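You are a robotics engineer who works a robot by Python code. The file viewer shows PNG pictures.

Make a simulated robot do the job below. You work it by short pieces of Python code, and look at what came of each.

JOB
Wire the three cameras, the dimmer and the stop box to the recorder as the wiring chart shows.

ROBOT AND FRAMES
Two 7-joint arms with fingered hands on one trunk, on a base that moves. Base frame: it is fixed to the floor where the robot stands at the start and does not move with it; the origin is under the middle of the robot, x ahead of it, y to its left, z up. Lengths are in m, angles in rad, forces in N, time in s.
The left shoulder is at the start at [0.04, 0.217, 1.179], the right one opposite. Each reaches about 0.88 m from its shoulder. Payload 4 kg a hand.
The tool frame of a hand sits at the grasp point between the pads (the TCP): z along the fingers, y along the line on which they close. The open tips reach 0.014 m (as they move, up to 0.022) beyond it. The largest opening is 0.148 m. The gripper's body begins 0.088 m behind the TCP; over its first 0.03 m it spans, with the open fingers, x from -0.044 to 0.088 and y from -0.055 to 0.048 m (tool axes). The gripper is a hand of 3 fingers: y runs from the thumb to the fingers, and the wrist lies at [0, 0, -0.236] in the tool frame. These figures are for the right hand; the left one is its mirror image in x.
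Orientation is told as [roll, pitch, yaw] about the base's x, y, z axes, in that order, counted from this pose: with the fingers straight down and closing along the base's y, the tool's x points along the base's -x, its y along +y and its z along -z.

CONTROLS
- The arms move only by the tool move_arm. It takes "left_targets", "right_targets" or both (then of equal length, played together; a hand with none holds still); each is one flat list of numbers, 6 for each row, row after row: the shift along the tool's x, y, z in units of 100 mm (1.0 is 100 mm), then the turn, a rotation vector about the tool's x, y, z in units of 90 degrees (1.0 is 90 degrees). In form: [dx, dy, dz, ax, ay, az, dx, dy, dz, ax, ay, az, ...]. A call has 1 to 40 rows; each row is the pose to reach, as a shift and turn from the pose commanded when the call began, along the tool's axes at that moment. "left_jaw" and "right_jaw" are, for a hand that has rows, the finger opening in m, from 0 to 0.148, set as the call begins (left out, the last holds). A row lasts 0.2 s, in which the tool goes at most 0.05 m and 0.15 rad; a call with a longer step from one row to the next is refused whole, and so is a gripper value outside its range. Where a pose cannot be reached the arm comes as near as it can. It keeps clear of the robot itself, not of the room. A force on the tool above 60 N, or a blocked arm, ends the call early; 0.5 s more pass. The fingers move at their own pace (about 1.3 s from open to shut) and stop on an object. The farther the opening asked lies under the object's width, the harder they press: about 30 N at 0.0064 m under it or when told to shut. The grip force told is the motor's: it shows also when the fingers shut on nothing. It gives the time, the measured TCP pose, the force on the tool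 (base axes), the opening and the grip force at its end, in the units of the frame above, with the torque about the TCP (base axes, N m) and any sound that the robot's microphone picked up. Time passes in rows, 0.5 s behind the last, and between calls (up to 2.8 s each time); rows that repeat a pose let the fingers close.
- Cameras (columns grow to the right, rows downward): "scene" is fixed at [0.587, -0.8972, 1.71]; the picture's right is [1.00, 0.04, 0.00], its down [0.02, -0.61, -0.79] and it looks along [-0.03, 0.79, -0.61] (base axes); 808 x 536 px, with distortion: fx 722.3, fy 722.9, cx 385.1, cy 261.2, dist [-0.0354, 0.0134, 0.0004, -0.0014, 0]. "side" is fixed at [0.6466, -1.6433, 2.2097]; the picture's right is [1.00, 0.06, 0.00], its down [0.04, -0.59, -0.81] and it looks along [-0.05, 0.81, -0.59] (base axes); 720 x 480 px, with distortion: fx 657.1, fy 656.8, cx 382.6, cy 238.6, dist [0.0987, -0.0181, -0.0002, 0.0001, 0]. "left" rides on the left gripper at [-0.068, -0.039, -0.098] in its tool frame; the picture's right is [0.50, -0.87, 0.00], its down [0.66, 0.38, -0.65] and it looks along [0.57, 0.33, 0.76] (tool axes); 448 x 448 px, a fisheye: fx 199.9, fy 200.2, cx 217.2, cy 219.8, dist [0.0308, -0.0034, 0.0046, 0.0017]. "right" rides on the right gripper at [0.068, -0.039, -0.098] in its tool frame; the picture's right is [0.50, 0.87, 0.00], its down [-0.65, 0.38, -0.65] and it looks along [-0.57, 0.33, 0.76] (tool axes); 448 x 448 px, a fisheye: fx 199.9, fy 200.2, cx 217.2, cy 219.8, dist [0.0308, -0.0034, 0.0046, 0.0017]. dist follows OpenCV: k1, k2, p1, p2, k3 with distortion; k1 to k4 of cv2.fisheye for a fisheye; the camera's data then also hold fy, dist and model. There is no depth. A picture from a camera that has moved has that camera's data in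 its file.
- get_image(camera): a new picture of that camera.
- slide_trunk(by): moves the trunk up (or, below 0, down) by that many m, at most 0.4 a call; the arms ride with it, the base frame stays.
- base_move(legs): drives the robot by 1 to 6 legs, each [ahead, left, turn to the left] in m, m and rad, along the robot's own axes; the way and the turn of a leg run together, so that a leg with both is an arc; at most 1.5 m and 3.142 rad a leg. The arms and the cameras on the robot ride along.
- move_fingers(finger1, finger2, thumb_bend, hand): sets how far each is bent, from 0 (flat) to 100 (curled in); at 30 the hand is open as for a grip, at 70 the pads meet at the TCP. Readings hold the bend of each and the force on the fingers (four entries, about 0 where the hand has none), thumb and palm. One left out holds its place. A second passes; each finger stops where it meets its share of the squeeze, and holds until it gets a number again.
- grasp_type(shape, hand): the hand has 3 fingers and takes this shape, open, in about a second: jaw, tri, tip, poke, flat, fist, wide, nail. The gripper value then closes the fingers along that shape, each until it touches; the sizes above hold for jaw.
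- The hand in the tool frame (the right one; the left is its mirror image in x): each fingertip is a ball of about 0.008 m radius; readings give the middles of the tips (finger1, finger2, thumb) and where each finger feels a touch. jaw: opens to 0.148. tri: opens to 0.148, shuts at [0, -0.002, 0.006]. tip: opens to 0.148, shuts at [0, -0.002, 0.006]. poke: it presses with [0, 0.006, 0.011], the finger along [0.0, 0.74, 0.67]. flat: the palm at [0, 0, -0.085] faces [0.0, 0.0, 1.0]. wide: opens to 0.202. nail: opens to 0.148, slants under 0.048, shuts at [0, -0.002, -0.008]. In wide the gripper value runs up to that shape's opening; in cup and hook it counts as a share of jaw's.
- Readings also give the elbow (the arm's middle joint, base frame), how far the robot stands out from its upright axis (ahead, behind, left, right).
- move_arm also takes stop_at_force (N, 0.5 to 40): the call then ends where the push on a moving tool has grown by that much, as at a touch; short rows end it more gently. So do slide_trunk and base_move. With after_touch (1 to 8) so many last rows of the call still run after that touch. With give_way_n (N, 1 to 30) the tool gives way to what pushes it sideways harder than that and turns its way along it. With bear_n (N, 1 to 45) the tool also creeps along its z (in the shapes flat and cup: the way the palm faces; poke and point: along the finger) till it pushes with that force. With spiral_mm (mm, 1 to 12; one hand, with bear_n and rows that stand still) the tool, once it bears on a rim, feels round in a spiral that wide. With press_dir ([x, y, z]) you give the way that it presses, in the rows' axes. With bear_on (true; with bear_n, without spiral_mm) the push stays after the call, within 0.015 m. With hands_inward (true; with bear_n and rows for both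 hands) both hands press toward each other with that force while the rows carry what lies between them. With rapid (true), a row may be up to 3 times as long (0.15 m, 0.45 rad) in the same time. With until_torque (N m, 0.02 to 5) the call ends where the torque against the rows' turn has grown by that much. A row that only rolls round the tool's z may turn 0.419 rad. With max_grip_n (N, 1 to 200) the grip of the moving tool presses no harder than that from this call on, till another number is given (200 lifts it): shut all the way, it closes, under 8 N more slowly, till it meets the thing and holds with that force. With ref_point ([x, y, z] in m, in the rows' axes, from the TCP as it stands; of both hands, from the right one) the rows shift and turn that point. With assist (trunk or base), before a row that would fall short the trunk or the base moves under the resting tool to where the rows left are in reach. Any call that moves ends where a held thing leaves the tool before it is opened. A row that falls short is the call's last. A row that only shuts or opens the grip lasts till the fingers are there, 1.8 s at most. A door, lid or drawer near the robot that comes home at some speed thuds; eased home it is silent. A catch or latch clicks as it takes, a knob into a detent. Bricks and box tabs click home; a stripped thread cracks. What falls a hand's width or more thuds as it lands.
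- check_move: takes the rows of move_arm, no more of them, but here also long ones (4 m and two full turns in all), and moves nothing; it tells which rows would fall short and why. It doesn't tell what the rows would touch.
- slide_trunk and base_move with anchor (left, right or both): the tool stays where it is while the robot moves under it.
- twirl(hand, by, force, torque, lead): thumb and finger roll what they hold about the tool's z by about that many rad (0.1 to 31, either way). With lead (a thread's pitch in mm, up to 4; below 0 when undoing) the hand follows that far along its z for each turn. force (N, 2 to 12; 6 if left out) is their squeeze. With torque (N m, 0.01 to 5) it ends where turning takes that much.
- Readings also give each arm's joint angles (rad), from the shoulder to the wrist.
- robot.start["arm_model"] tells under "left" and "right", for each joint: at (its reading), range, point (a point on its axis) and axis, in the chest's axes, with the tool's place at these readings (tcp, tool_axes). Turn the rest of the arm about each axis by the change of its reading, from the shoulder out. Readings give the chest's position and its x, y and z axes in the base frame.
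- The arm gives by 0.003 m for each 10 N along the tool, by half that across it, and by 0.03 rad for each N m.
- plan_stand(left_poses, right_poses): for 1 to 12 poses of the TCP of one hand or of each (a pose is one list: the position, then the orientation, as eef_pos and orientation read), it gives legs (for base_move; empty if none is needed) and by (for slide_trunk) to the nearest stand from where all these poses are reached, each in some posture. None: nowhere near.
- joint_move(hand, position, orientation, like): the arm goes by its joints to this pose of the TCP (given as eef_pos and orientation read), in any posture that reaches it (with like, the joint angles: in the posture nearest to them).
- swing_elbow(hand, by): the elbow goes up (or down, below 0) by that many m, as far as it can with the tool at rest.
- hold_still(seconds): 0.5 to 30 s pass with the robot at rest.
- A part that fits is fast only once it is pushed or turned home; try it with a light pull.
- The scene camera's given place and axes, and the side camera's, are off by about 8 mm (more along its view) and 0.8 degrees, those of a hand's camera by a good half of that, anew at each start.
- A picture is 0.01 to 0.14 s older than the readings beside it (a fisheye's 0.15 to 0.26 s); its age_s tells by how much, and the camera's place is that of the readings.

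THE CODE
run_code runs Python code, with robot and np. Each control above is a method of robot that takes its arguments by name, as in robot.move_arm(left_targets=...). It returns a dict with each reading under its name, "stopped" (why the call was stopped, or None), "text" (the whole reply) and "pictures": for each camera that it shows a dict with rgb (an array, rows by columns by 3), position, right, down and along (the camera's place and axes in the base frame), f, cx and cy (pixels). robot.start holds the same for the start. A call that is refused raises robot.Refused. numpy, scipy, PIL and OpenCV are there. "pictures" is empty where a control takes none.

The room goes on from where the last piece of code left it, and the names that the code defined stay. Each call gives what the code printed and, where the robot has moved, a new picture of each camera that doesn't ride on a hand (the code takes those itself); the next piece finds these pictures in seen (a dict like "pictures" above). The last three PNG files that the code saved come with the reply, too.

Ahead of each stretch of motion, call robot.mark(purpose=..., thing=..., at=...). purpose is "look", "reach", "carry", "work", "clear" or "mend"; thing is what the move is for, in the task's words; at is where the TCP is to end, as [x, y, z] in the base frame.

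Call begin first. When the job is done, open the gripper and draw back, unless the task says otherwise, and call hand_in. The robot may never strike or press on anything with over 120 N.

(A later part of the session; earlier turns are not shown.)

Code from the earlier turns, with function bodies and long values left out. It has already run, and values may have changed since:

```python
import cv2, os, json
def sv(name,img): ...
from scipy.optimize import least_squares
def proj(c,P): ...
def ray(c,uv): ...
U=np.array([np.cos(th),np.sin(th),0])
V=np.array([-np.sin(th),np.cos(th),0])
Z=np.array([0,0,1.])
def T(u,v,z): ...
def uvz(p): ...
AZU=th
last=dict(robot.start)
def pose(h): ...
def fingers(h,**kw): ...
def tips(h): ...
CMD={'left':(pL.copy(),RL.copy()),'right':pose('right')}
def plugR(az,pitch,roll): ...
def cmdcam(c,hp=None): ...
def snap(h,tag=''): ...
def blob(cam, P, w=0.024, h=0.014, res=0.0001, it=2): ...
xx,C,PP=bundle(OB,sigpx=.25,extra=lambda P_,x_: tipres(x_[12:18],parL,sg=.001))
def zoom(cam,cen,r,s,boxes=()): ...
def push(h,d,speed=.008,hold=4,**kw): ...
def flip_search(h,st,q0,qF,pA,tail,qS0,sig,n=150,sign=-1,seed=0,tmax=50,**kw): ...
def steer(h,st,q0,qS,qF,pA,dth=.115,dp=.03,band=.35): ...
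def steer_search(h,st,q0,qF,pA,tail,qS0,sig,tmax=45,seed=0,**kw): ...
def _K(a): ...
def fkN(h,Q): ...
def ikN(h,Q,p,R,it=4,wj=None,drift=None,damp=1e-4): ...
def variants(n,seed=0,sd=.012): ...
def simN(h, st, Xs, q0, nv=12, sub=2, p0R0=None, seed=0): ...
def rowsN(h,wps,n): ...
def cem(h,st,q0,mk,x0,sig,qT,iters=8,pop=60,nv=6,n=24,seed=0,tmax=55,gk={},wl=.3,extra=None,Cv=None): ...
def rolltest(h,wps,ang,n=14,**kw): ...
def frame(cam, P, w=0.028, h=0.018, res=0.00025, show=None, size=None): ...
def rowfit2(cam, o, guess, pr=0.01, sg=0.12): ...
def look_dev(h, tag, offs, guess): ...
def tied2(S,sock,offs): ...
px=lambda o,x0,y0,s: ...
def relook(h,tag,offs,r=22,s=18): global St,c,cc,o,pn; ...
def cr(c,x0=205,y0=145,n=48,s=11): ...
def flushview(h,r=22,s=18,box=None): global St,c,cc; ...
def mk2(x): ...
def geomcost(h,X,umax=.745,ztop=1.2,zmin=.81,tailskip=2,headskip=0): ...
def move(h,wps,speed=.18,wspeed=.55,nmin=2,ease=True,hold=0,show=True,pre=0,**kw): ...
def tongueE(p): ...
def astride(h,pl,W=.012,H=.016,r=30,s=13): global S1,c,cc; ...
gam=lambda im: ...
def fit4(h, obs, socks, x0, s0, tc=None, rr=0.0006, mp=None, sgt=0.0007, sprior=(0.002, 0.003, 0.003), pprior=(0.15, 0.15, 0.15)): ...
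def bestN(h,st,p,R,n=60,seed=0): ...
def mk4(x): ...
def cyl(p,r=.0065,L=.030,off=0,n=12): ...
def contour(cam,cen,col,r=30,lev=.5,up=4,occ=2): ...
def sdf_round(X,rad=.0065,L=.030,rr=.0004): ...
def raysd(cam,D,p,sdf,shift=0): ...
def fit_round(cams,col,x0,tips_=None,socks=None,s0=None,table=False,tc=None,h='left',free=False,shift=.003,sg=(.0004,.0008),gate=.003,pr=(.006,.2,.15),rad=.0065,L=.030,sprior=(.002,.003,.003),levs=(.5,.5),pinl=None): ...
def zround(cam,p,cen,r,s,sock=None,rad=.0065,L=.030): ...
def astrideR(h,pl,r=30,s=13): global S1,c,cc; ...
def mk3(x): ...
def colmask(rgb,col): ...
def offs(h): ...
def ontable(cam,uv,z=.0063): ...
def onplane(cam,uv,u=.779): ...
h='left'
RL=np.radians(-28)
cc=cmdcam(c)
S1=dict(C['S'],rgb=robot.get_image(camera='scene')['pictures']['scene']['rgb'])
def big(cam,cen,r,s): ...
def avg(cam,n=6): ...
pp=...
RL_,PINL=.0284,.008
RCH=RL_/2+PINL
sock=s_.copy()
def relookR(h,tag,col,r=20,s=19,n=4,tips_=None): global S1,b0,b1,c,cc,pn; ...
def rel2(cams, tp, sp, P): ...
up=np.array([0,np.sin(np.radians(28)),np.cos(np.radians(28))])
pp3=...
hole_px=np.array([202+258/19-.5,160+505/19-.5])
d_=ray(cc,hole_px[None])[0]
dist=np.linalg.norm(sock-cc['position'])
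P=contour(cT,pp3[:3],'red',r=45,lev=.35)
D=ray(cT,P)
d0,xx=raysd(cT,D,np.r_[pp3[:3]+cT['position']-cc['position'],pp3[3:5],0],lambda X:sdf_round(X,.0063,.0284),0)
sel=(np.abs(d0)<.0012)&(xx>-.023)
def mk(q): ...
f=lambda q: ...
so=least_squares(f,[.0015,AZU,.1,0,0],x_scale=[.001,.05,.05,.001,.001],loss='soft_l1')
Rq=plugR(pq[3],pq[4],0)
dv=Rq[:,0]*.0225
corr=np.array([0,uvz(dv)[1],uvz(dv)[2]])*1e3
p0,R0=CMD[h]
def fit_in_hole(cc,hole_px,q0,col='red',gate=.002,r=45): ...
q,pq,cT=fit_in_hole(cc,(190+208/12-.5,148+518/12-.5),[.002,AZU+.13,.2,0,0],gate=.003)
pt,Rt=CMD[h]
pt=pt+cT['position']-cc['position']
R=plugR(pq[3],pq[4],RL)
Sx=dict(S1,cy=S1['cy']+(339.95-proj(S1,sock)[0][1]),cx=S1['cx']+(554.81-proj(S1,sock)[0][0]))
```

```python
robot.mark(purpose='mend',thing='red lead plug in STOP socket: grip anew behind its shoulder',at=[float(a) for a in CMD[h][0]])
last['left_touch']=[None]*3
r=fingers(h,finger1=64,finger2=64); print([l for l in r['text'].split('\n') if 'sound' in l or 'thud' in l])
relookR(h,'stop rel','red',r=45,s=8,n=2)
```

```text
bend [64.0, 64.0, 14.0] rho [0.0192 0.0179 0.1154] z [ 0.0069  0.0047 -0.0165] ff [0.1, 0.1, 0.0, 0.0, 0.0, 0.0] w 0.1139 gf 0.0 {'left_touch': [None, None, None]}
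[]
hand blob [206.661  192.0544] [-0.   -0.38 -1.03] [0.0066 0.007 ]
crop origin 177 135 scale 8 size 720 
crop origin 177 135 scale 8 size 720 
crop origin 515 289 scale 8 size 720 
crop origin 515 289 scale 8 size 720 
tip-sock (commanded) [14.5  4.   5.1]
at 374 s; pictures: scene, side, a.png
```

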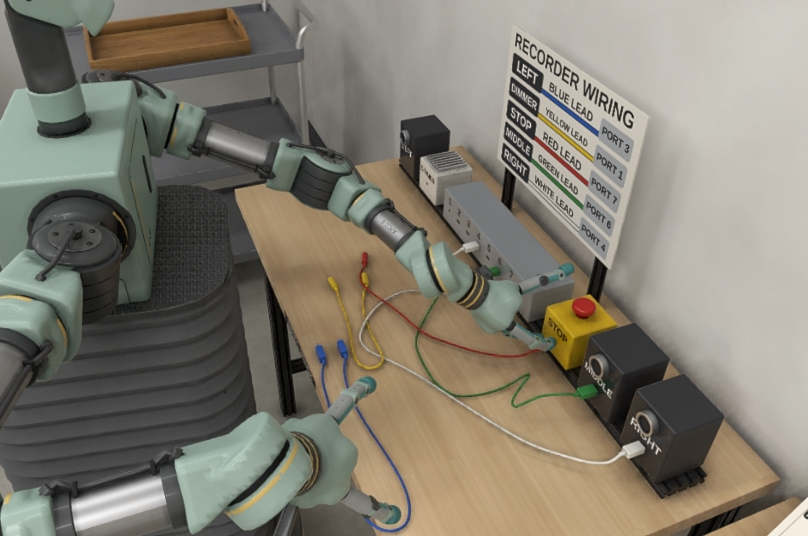

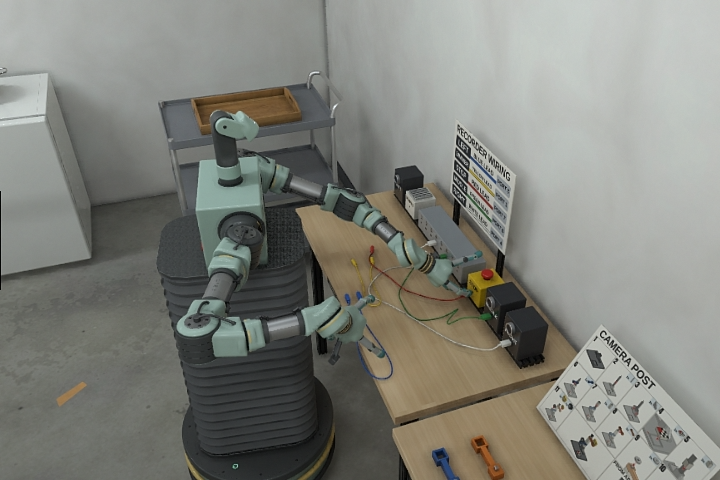

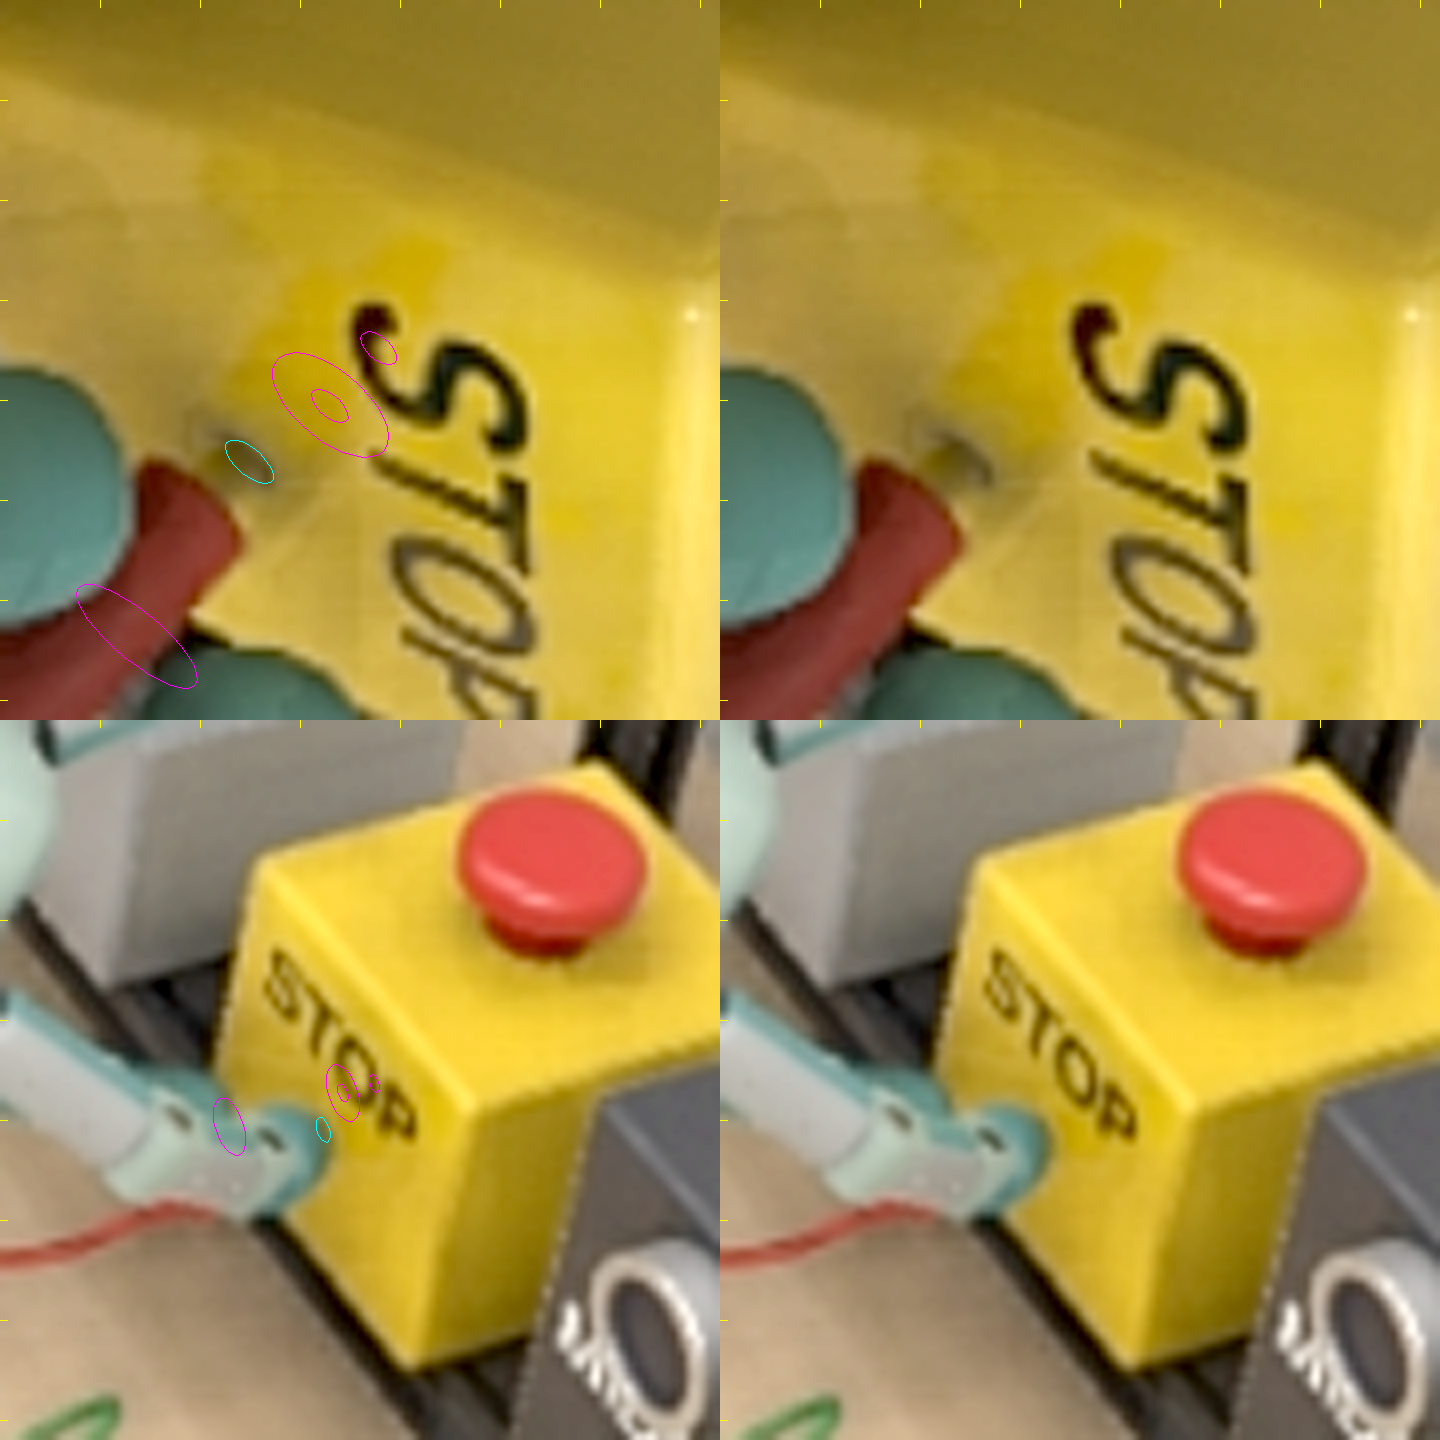

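```python
q,pq,cT=fit_in_hole(cc,(177+240/8-.5,135+460/8-.5),[.002,AZU+.05,.1,0,0],gate=.003)
pt,Rt=CMD[h]; dcam=cT['position']-cc['position']; pt=pt+dcam; R=plugR(pq[3],pq[4],RL)
print('tips in plug',((pt+np.array(last['left_fingertips'])[:2]@Rt.T-pq[:3])@R*1e3).round(1))
Sx=dict(S1,cy=S1['cy']+(339.95-proj(S1,sock)[0][1]),cx=S1['cx']+(554.81-proj(S1,sock)[0][0]))
sv('a.png',np.hstack([zround(cT,pq,pq[:3],40,10,sock=sock,rad=.0063,L=RL_),zround(Sx,pq,pq[:3],25,16,sock=sock,rad=.0063,L=RL_)]))
print(np.degrees(RL),np.degrees(pp[5]))
```

```text
camera shift [ 0.4 -0.3  0.8]
depth 1.8 az 3.4 pitch 4.8 [ 0.  -0.2] rms 0.33 169
tips in plug [[  0.4  16.2   8.5]
 [ -0.6 -15.6  10.7]]
crop origin 148 172 scale 10 size 800 
crop origin 520 319 scale 16 size 800 
-28.0 -28.0
at 374 s; pictures: a.png
```

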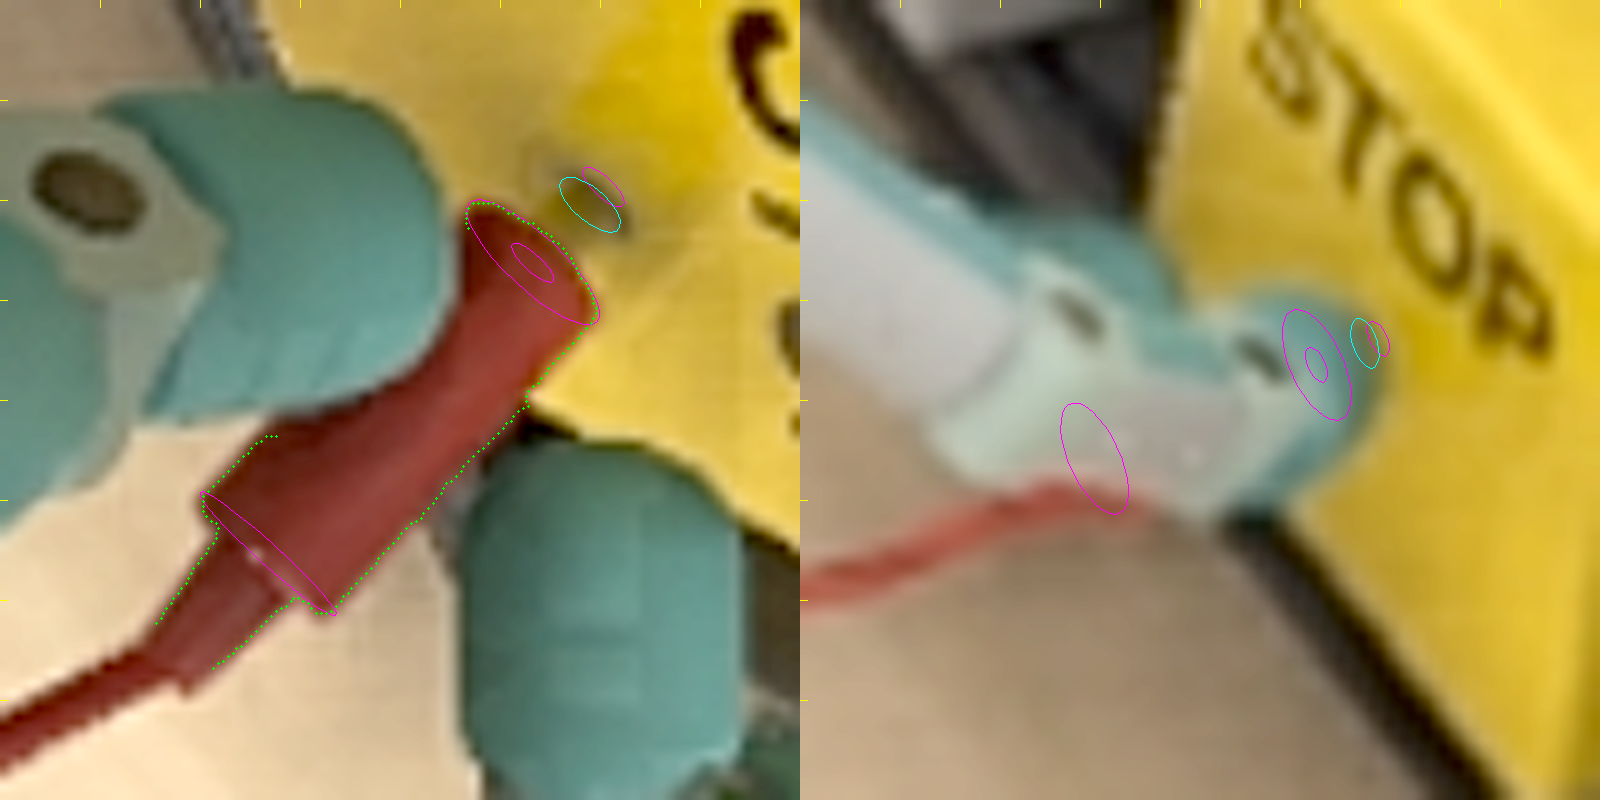

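```python
p0,R0=CMD[h]; Rp=plugR(pq[3],pq[4],RL); pc=pq[:3]-dcam
PIN=np.array([0,.005,.0056])
tgt=pc+Rp@np.array([-RL_/2-.0072,0,0])-R0@PIN
print(uvz(tgt-p0)*1e3)
mid=p0+(tgt-p0)@U*U*.7+((tgt-p0)-(tgt-p0)@U*U)*.3
robot.mark(purpose='reach',thing='strain relief of the red plug at STOP',at=[float(a) for a in tgt])
r=move(h,[(mid,R0),(tgt,R0)],speed=.03,hold=3); tips(h)
c=snap(h,'stop re'); cc=cmdcam(c); cc=dict(cc,rgb=avg(h,3).round().astype(np.uint8)); S1=dict(C['S'],rgb=avg('scene',3).round().astype(np.uint8))
Sx=dict(S1,cy=S1['cy']+(339.95-proj(S1,sock)[0][1]),cx=S1['cx']+(554.81-proj(S1,sock)[0][0]))
pcq=np.r_[pc,pq[3:]]
sv('a.png',np.hstack([zround(cc,pcq,pc,40,10,sock=sock-dcam,rad=.0063,L=RL_),zround(Sx,pq,pq[:3],25,16,sock=sock,rad=.0063,L=RL_)]))
```

```text
[-23.0232  -7.1617 -13.4371]
t 376.0 left uvz [ 0.7353 -0.3389  0.8377] F [ 0.3  1.  -0.5] w 0.1134 gf 0.0 q [ 1.13 -0.08 -1.5   1.06  0.54 -1.17 -0.92]
  rows 8 err mm [-1.4  1.1  1.6] rot [-0.001 -0.005 -0.003]
bend [64.0, 64.0, 14.0] rho [0.0192 0.0195 0.1154] z [ 0.0069  0.0063 -0.0165] ff [0.1, 0.1, 0.0, 0.1, 0.1, 0.1] w 0.1134 gf 0.0 {'left_touch': [None, None, None]}
crop origin 181 150 scale 10 size 800 
crop origin 520 319 scale 16 size 800
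at 376 s; pictures: scene, side, a.png
```

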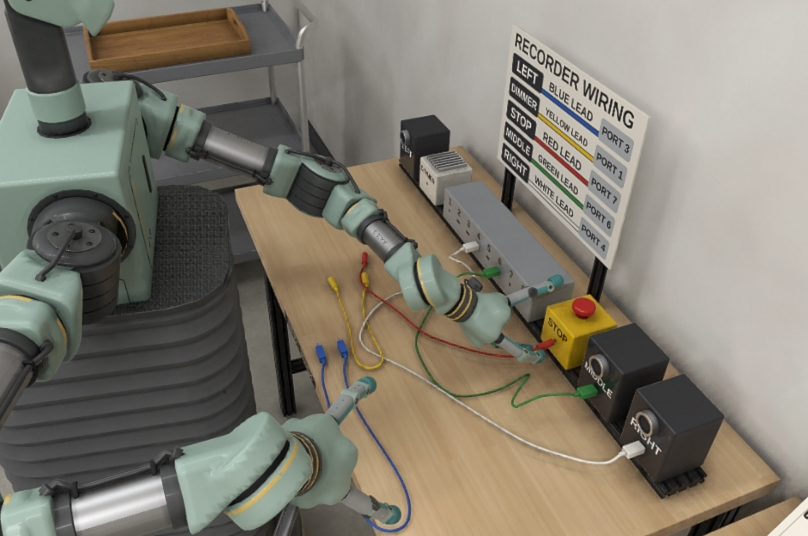

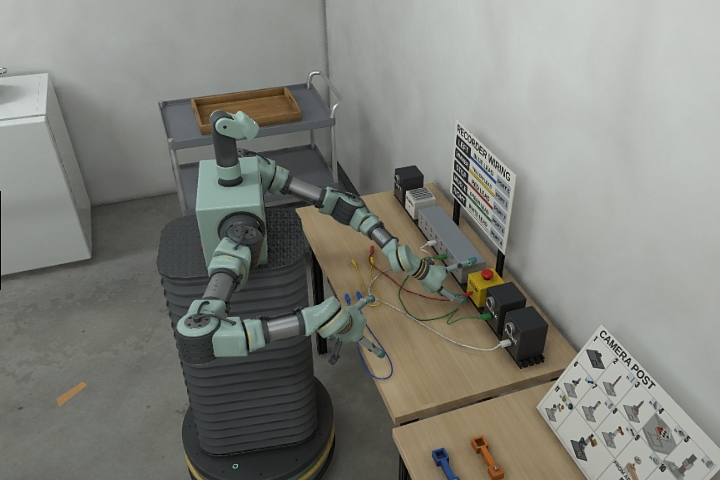

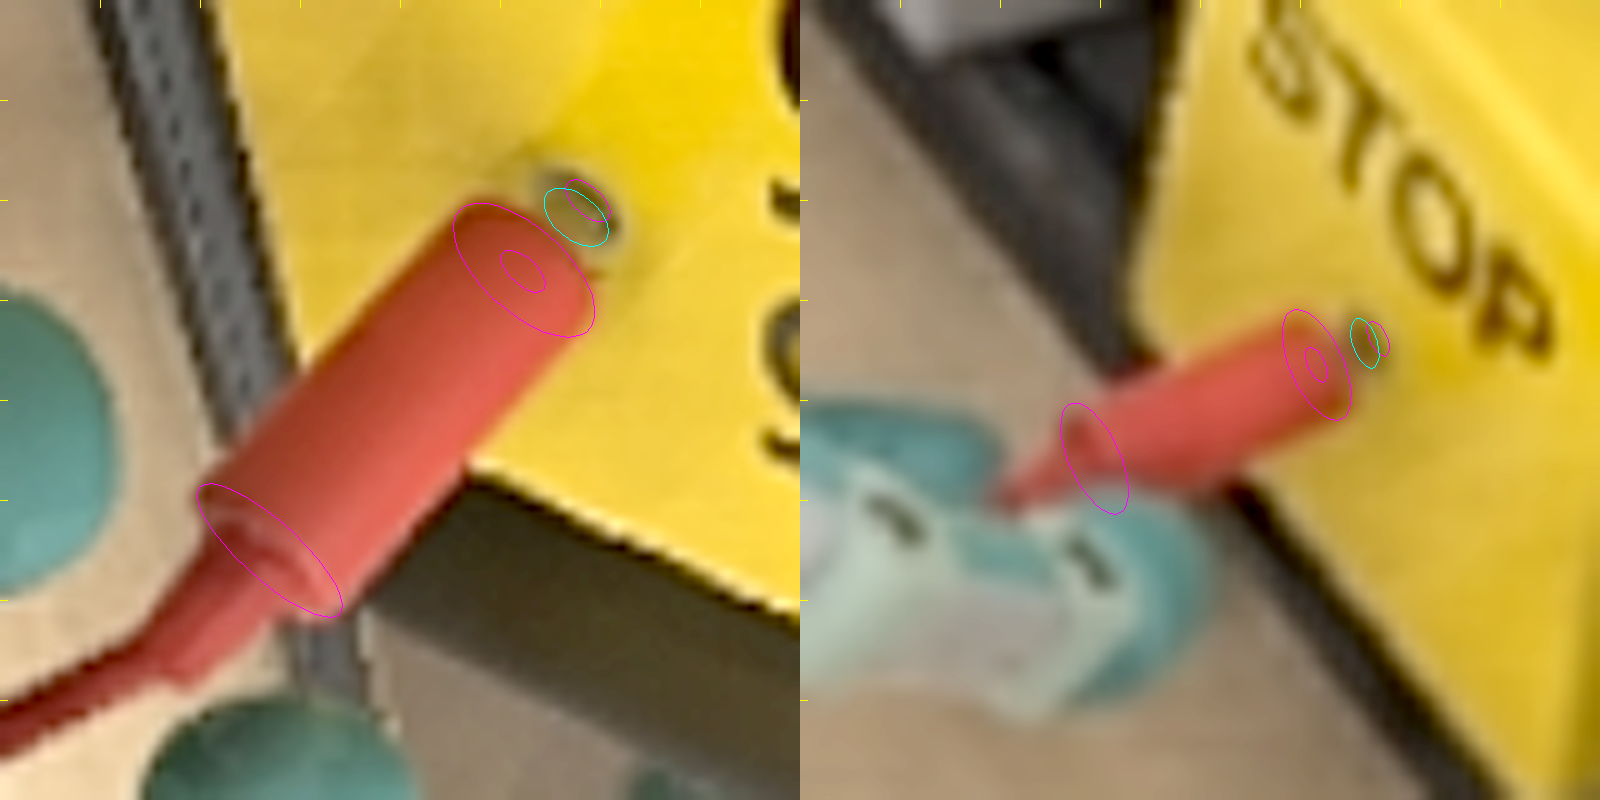

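```python
b0=blob(cc,sock-dcam,w=.011,h=.011,it=3); print(b0[0])
q,pq,cT=fit_in_hole(cc,(181+582/10-.5,150+206/10-.5),q,gate=.002)
pt,Rt=CMD[h]; dcam=cT['position']-cc['position']; R=plugR(pq[3],pq[4],RL)
print('pinch in plug',((pt+dcam+Rt@PIN-pq[:3])@R*1e3).round(1))
pp4,s4,cs4=fit_round([cc,S1],'red',np.r_[pq[:3]-dcam,pq[3:]],socks=[np.array((181+582/10-.5,150+206/10-.5)),np.array([554.81,339.95])],s0=sock-dcam,levs=(.35,.35),rad=.0063,L=.0284,h='left',pinl=.008)
print('pinch in plug',((pt+Rt@PIN-pp4[:3])@plugR(pp4[3],pp4[4],RL)*1e3).round(1))
pm,Rm=pose(h); print('pinch in plug (measured pose)',((pm+Rm@PIN-pq[:3])@R*1e3).round(1))
```

```text
[238.9836 169.8759]
camera shift [-0.4 -0.8  0.7]
depth 0.1 az -0.6 pitch 2.2 [0.5 0.2] rms 0.24 213
pinch in plug [-20.3  -2.3  -3.9]
centre [ 0.7581 -0.3401  0.8325] az 2.7 pitch 4.2 rad 6.30 L 28.4 pts [216, 78] rms 0.28 sd [0.8 0.5 0.4] [1.1 0.8] shift [ 1.5 -2.6 -2. ]
tip-sock [ 1.8 -0.5 -0.3] sock [ 0.7784 -0.3385  0.8344] pinch None
pinch in plug [-20.7  -1.5  -2.5]
pinch in plug (measured pose) [-21.3  -1.1  -2.2]
at 376 s; pictures: none, as the robot has not moved
```

```python
p0,R0=CMD[h]; Rp=plugR(AZU,0,RL)
r=move(h,[(p0+Rp@np.array([-.0004,.0011,.0018]),R0)],speed=.01,hold=0)
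last['left_touch']=[None]*3
r=fingers(h,finger1=71,finger2=71); offs(h)
def hview(h,tag,r=40,s=10,n=2):
    global c,cc,S1
    c=snap(h,tag); cc=cmdcam(c); cc=dict(cc,rgb=avg(h,n).round().astype(np.uint8)); S1=dict(C['S'],rgb=avg('scene',n).round().astype(np.uint8))
    cen=sock-.02*U; sv('a.png',np.hstack([gam(zoom(cc,cen,r,s)),gam(zoom(S1,cen,25,int(2*r*s/50)))]))
hview(h,'stop re2')
```

```text
t 376.9 left uvz [ 0.7361 -0.3376  0.8376] F [-0.1  1.  -0.3] w 0.1134 gf 0.0 q [ 1.13 -0.08 -1.5   1.07  0.54 -1.17 -0.92]
  rows 2 err mm [-0.2  0.6  0.4] rot [-0.001 -0.005 -0.003]
bend [70.0, 68.0, 15.0] rho [0.0081 0.0108 0.1154] z [ 0.006   0.0067 -0.0165] ff [6.4, 6.2, 0.1, 0.0, 0.0, 0.0] w 0.1062 gf 5.4 {'left_touch': [[-0.003, 0.0025, 0.0076], [0.0036, 0.0028, 0.0075], None]}
tips [[-7.5, 3.0, 6.0], [10.1, 3.8, 6.7]] touch-centre [-1.  -0.8  1.2] below axis 0.3 F [-2.4  0.5 -0.5]
crop origin 184 151 scale 10 size 800 
crop origin 521 317 scale 16 size 800
at 378 s; pictures: scene, side, a.png
```

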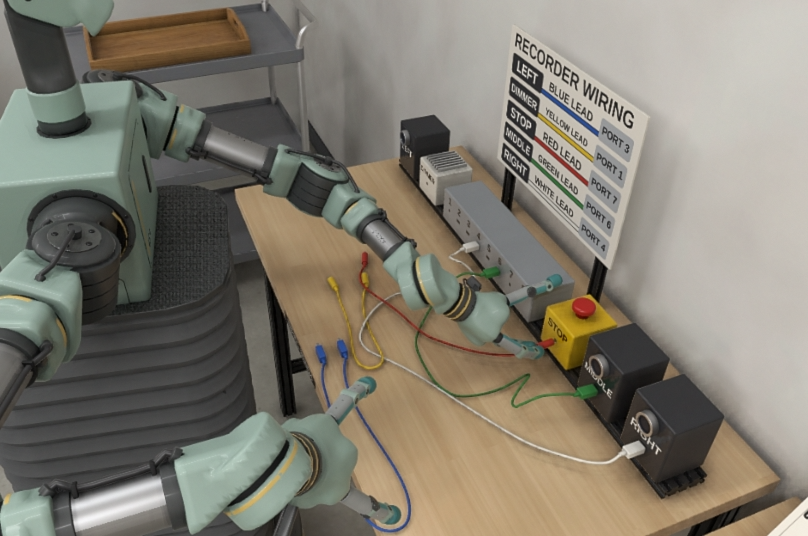

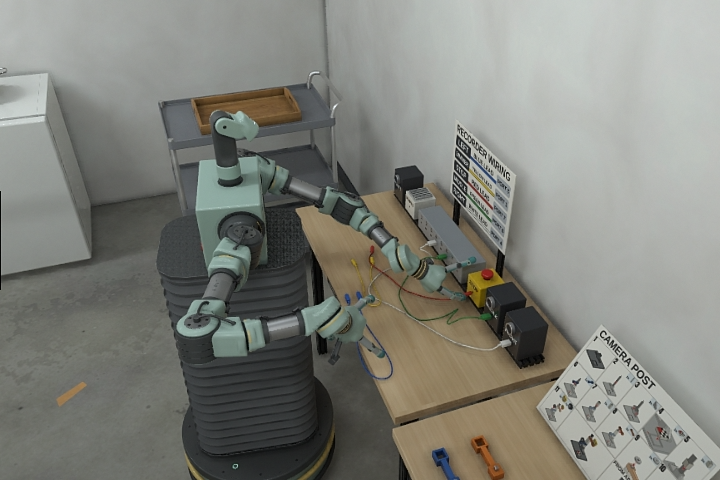

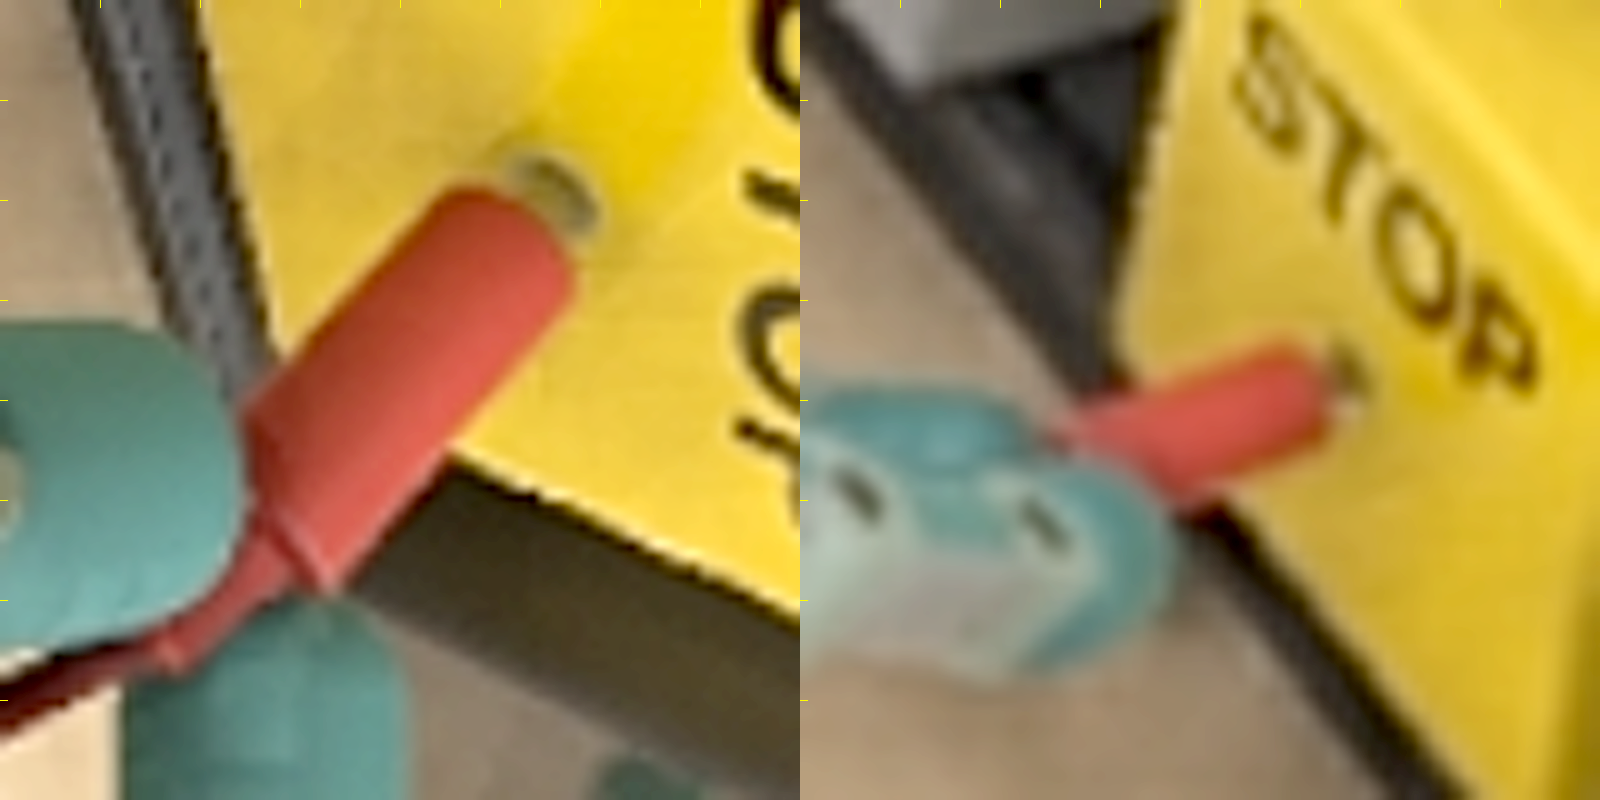

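```python
robot.mark(purpose='work',thing='red lead plug: press home in STOP socket',at=[float(a) for a in CMD[h][0]+.016*U])
def tipmid(h):
    pt,Rt=pose(h); m=pt+Rt@np.array(last[h+'_fingertips'])[:2].mean(0); print('tipmid',uvz(m),'rel sock',(uvz(m-sock)*1e3).round(1),'meanF',uvz(last[h+'_mean force']).round(1) if last.get(h+'_mean force') is not None else None); return m
tipmid(h)
r=push(h,np.array([8,0,0])+4.2*up,hold=3); offs(h); tipmid(h)
hview(h,'stop p1')
```

```text
tipmid [ 0.7372 -0.3423  0.8329] rel sock [-42.5  -1.   -1.1] meanF [-0.9  0.  -0. ]
t 380.1 left uvz [ 0.7388 -0.3387  0.8411] F [-9.5 -0.3 -0.3] w 0.1101 gf 8.0 q [ 1.14 -0.07 -1.5   1.06  0.56 -1.15 -0.94]
  rows 9 err mm [-5.6 -2.5  0.2] rot [-0.004  0.002 -0.01 ]
bend [68.0, 67.0, 15.0] rho [0.0104 0.013  0.1154] z [ 0.0071  0.0068 -0.0165] ff [8.8, 7.3, 0.0, 0.0, 0.0, 0.1] w 0.1101 gf 8.0 {'left_touch': [[-0.0037, 0.0065, 0.0079], [0.005, 0.0062, 0.0077], None]}
torque [ 0.011  0.126 -0.02 ] [[-0.0083, 0.0063, 0.0071], [0.0099, 0.0085, 0.0068], [0.0002, -0.1154, -0.0165]]
tips [[-8.3, 6.3, 7.1], [9.9, 8.5, 6.8]] touch-centre [-0.2 -1.1  0.9] below axis -0.2 F [-9.5 -0.3 -0.3]
tipmid [ 0.7391 -0.3442  0.8325] rel sock [-40.6  -2.9  -1.4] meanF [-9.9  0.3 -0.8]
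crop origin 173 158 scale 10 size 800 
crop origin 521 317 scale 16 size 800
at 380 s; pictures: scene, side, a.png
```

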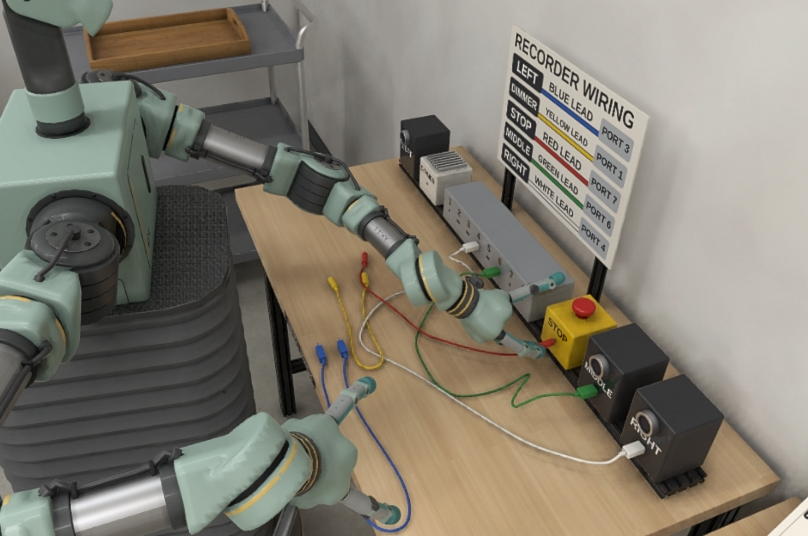

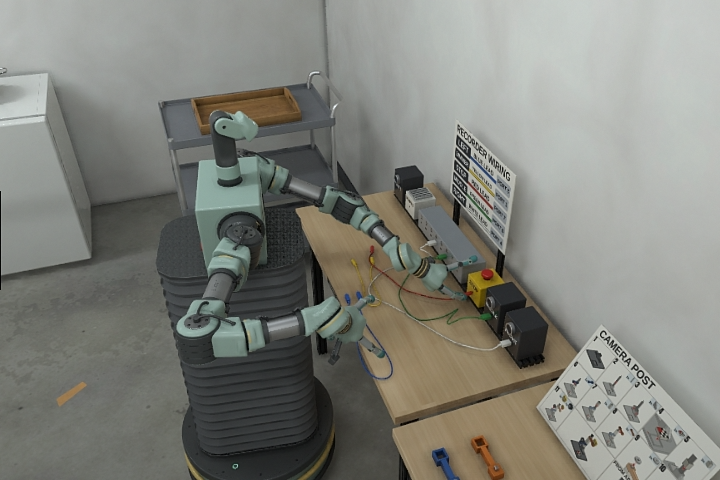

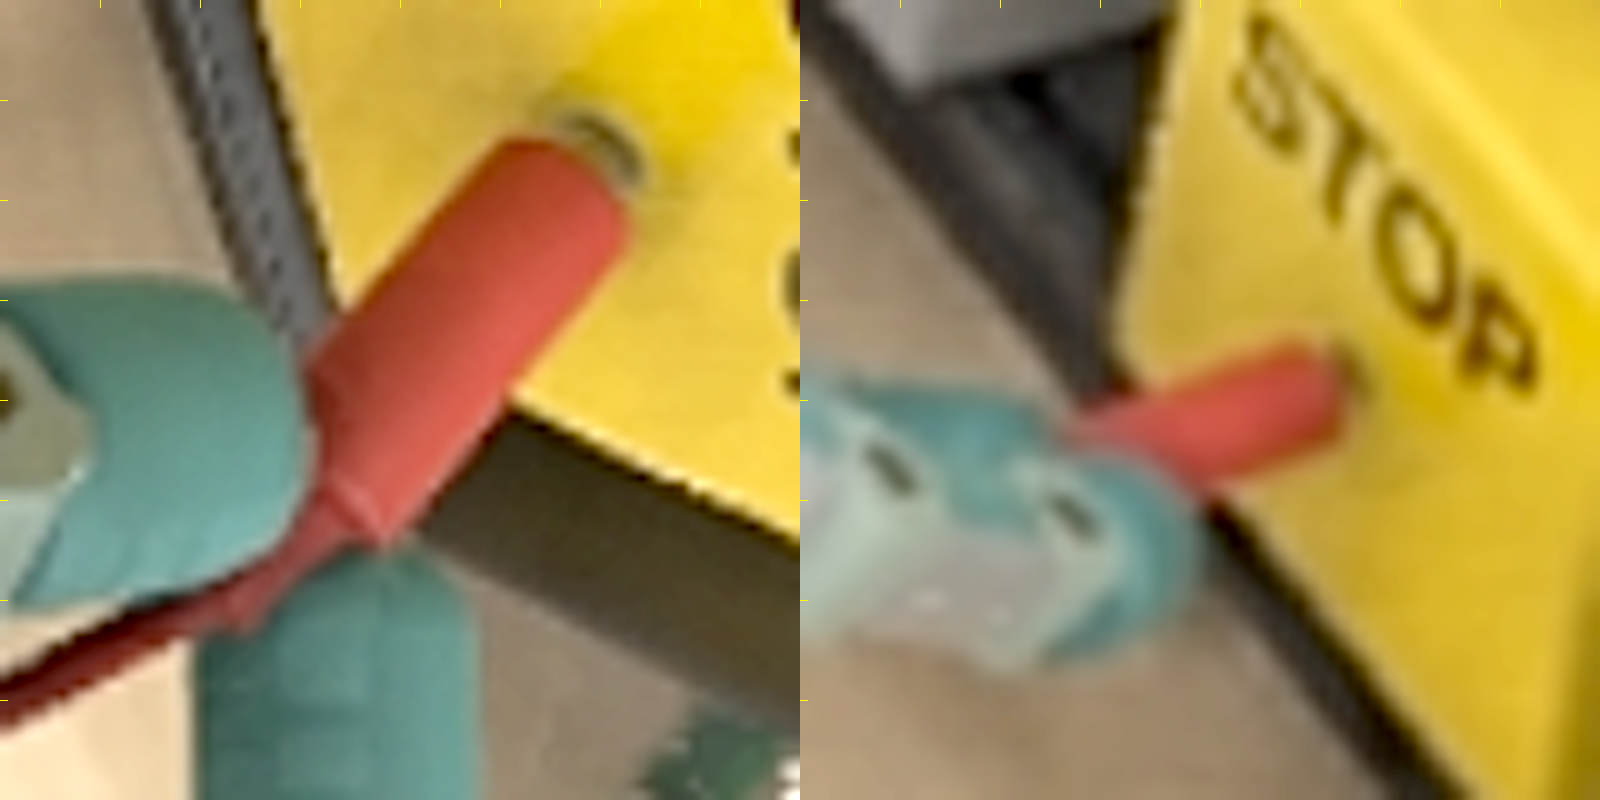

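```python
p0,R0=CMD[h]
r=move(h,[(p0+T(.003,.003,.0015),R0),(p0+T(.011,.0052,.0035),R0)],speed=.008,ease=False,hold=3); tips(h); offs(h); tipmid(h)
print([l for l in r['text'].split('\n') if 'sound' in l or 'click' in l])
hview(h,'stop p2')
```

```text
t 382.6 left uvz [ 0.7452 -0.3338  0.8438] F [-16.5  -0.4  -0.6] w 0.1122 gf 11.0 q [ 1.15 -0.06 -1.49  1.05  0.57 -1.12 -0.97]
  rows 12 err mm [-10.2  -2.8  -0.6] rot [-0.008  0.003 -0.011]
bend [67.0, 67.0, 15.0] rho [0.0129 0.0143 0.1146] z [ 0.007   0.0072 -0.0167] ff [10.9, 10.9, 0.1, 0.0, 0.0, 0.0] w 0.1122 gf 11.0 {'left_touch': [[-0.0031, 0.0081, 0.0088], [0.0047, 0.0078, 0.0088], None]}
tips [[-9.0, 9.2, 7.0], [10.1, 10.1, 7.2]] touch-centre [ 0.2 -1.7  1.7] below axis -0.1 F [-16.5  -0.4  -0.6]
tipmid [ 0.7441 -0.3399  0.8336] rel sock [-35.6   1.4  -0.4] meanF [-16.2  -0.5  -0.1]
[]
crop origin 161 172 scale 10 size 800 
crop origin 521 317 scale 16 size 800
at 383 s; pictures: scene, side, a.png
```

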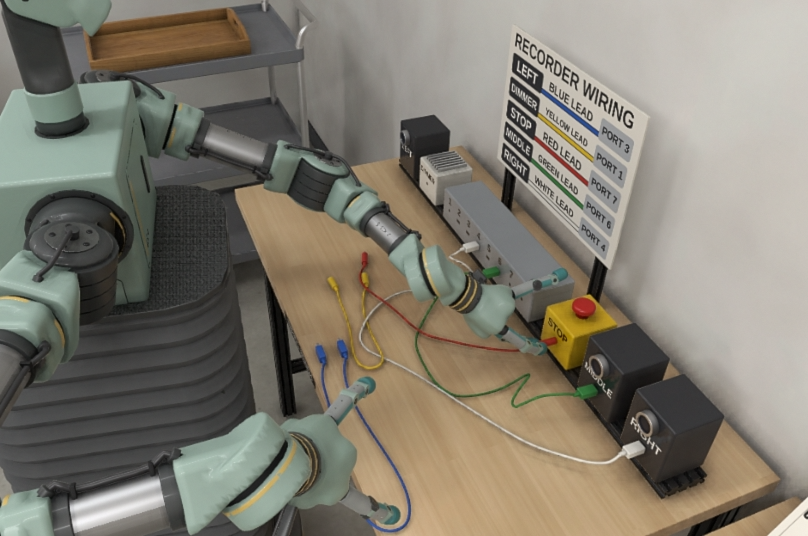

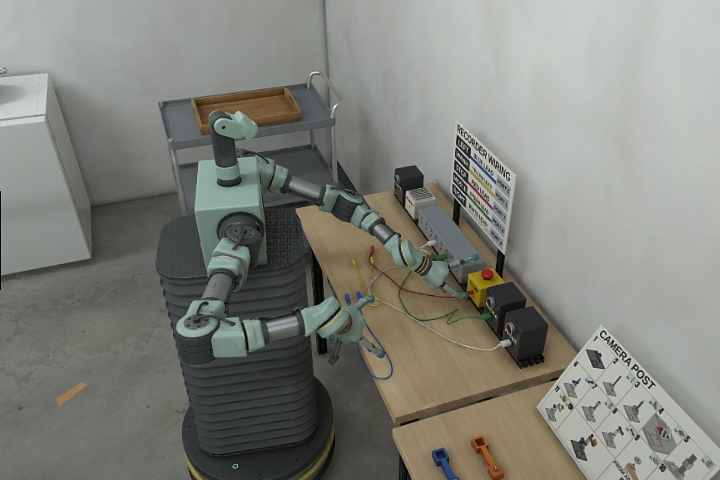

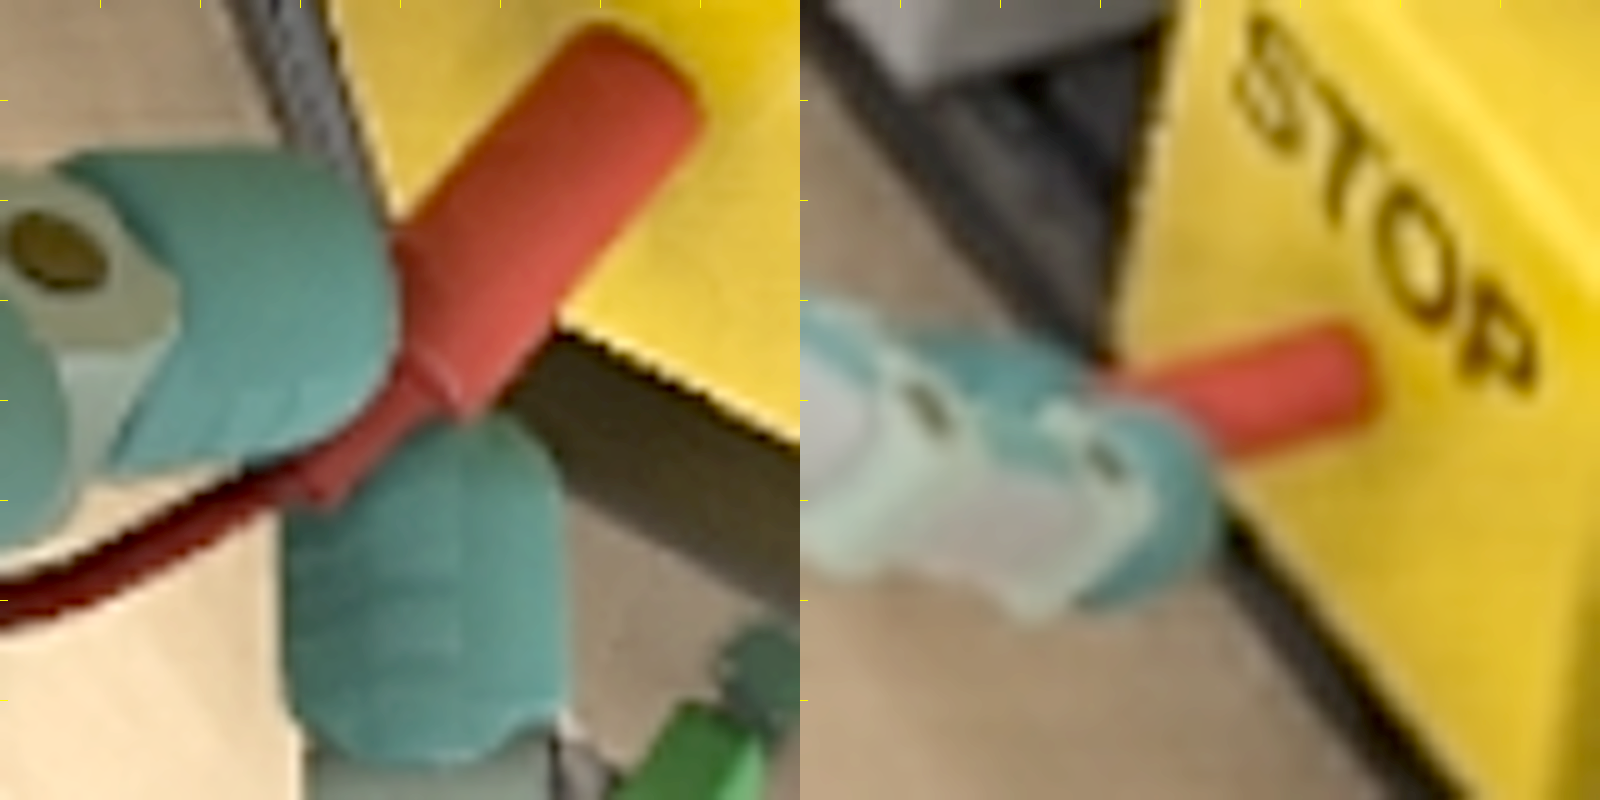

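```python
def edge_u(S,P,col,rng=(-.010,.012)):
    # where the plug's colour ends along the socket's axis, in the scene picture
    s=np.linspace(*rng,221); uv=proj(S,P+s[:,None]*U).astype(np.float32); im=cv2.remap(S['rgb'].astype(np.float32),uv[None,:,0],uv[None,:,1],cv2.INTER_CUBIC)
    m=colmask(im,col)[0][0]; i=np.where(m>.5*m[:30].mean())[0].max(); return round(s[i]*1e3,1)
Sx=dict(S1,cy=S1['cy']+(339.95-proj(S1,sock)[0][1]),cx=S1['cx']+(554.81-proj(S1,sock)[0][0])); print('edge before',edge_u(Sx,sock,'red'))
r=push(h,[6,.7,1.8],hold=3); offs(h); tipmid(h)
hview(h,'stop p3',n=4); print('edge after',edge_u(dict(Sx,rgb=S1['rgb']),sock,'red'))
pz=np.r_[sock-U*RL_/2,AZU,0,0]
sv('b.png',zround(dict(Sx,rgb=S1['rgb']),pz,sock-.01*U,20,20,sock=sock,rad=.0063,L=RL_))
```

```text
edge before 3.6
t 384.1 left uvz [ 0.7493 -0.3323  0.8478] F [-22.2   2.4   1.6] w 0.1162 gf 12.6 q [ 1.16 -0.07 -1.49  1.03  0.59 -1.1  -0.99]
  rows 7 err mm [-12.   -2.    1.6] rot [-0.011  0.008 -0.014]
bend [66.0, 66.0, 15.0] rho [0.0154 0.0176 0.1162] z [ 0.0077  0.0066 -0.0171] ff [14.3, 11.1, 0.1, 0.0, 0.1, 0.1] w 0.1162 gf 12.6 {'left_touch': [[-0.0054, 0.0112, 0.0101], [0.0064, 0.0123, 0.0095], None]}
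torque [ 0.036  0.257 -0.16 ] [[-0.0084, 0.0129, 0.0077], [0.0103, 0.0143, 0.0066], [-0.0002, -0.1162, -0.0171]]
tips [[-8.4, 12.9, 7.7], [10.3, 14.3, 6.6]] touch-centre [-0.5 -1.9  2.6] below axis 0.5 F [-22.2   2.4   1.6]
tipmid [ 0.7456 -0.3402  0.8352] rel sock [-34.1   1.1   1.2] meanF [-22.7   2.3   1.5]
crop origin 154 178 scale 10 size 800 
crop origin 521 317 scale 16 size 800 
edge after 3.8
crop origin 530 321 scale 20 size 800
at 384 s; pictures: scene, side, a.png, b.png
```

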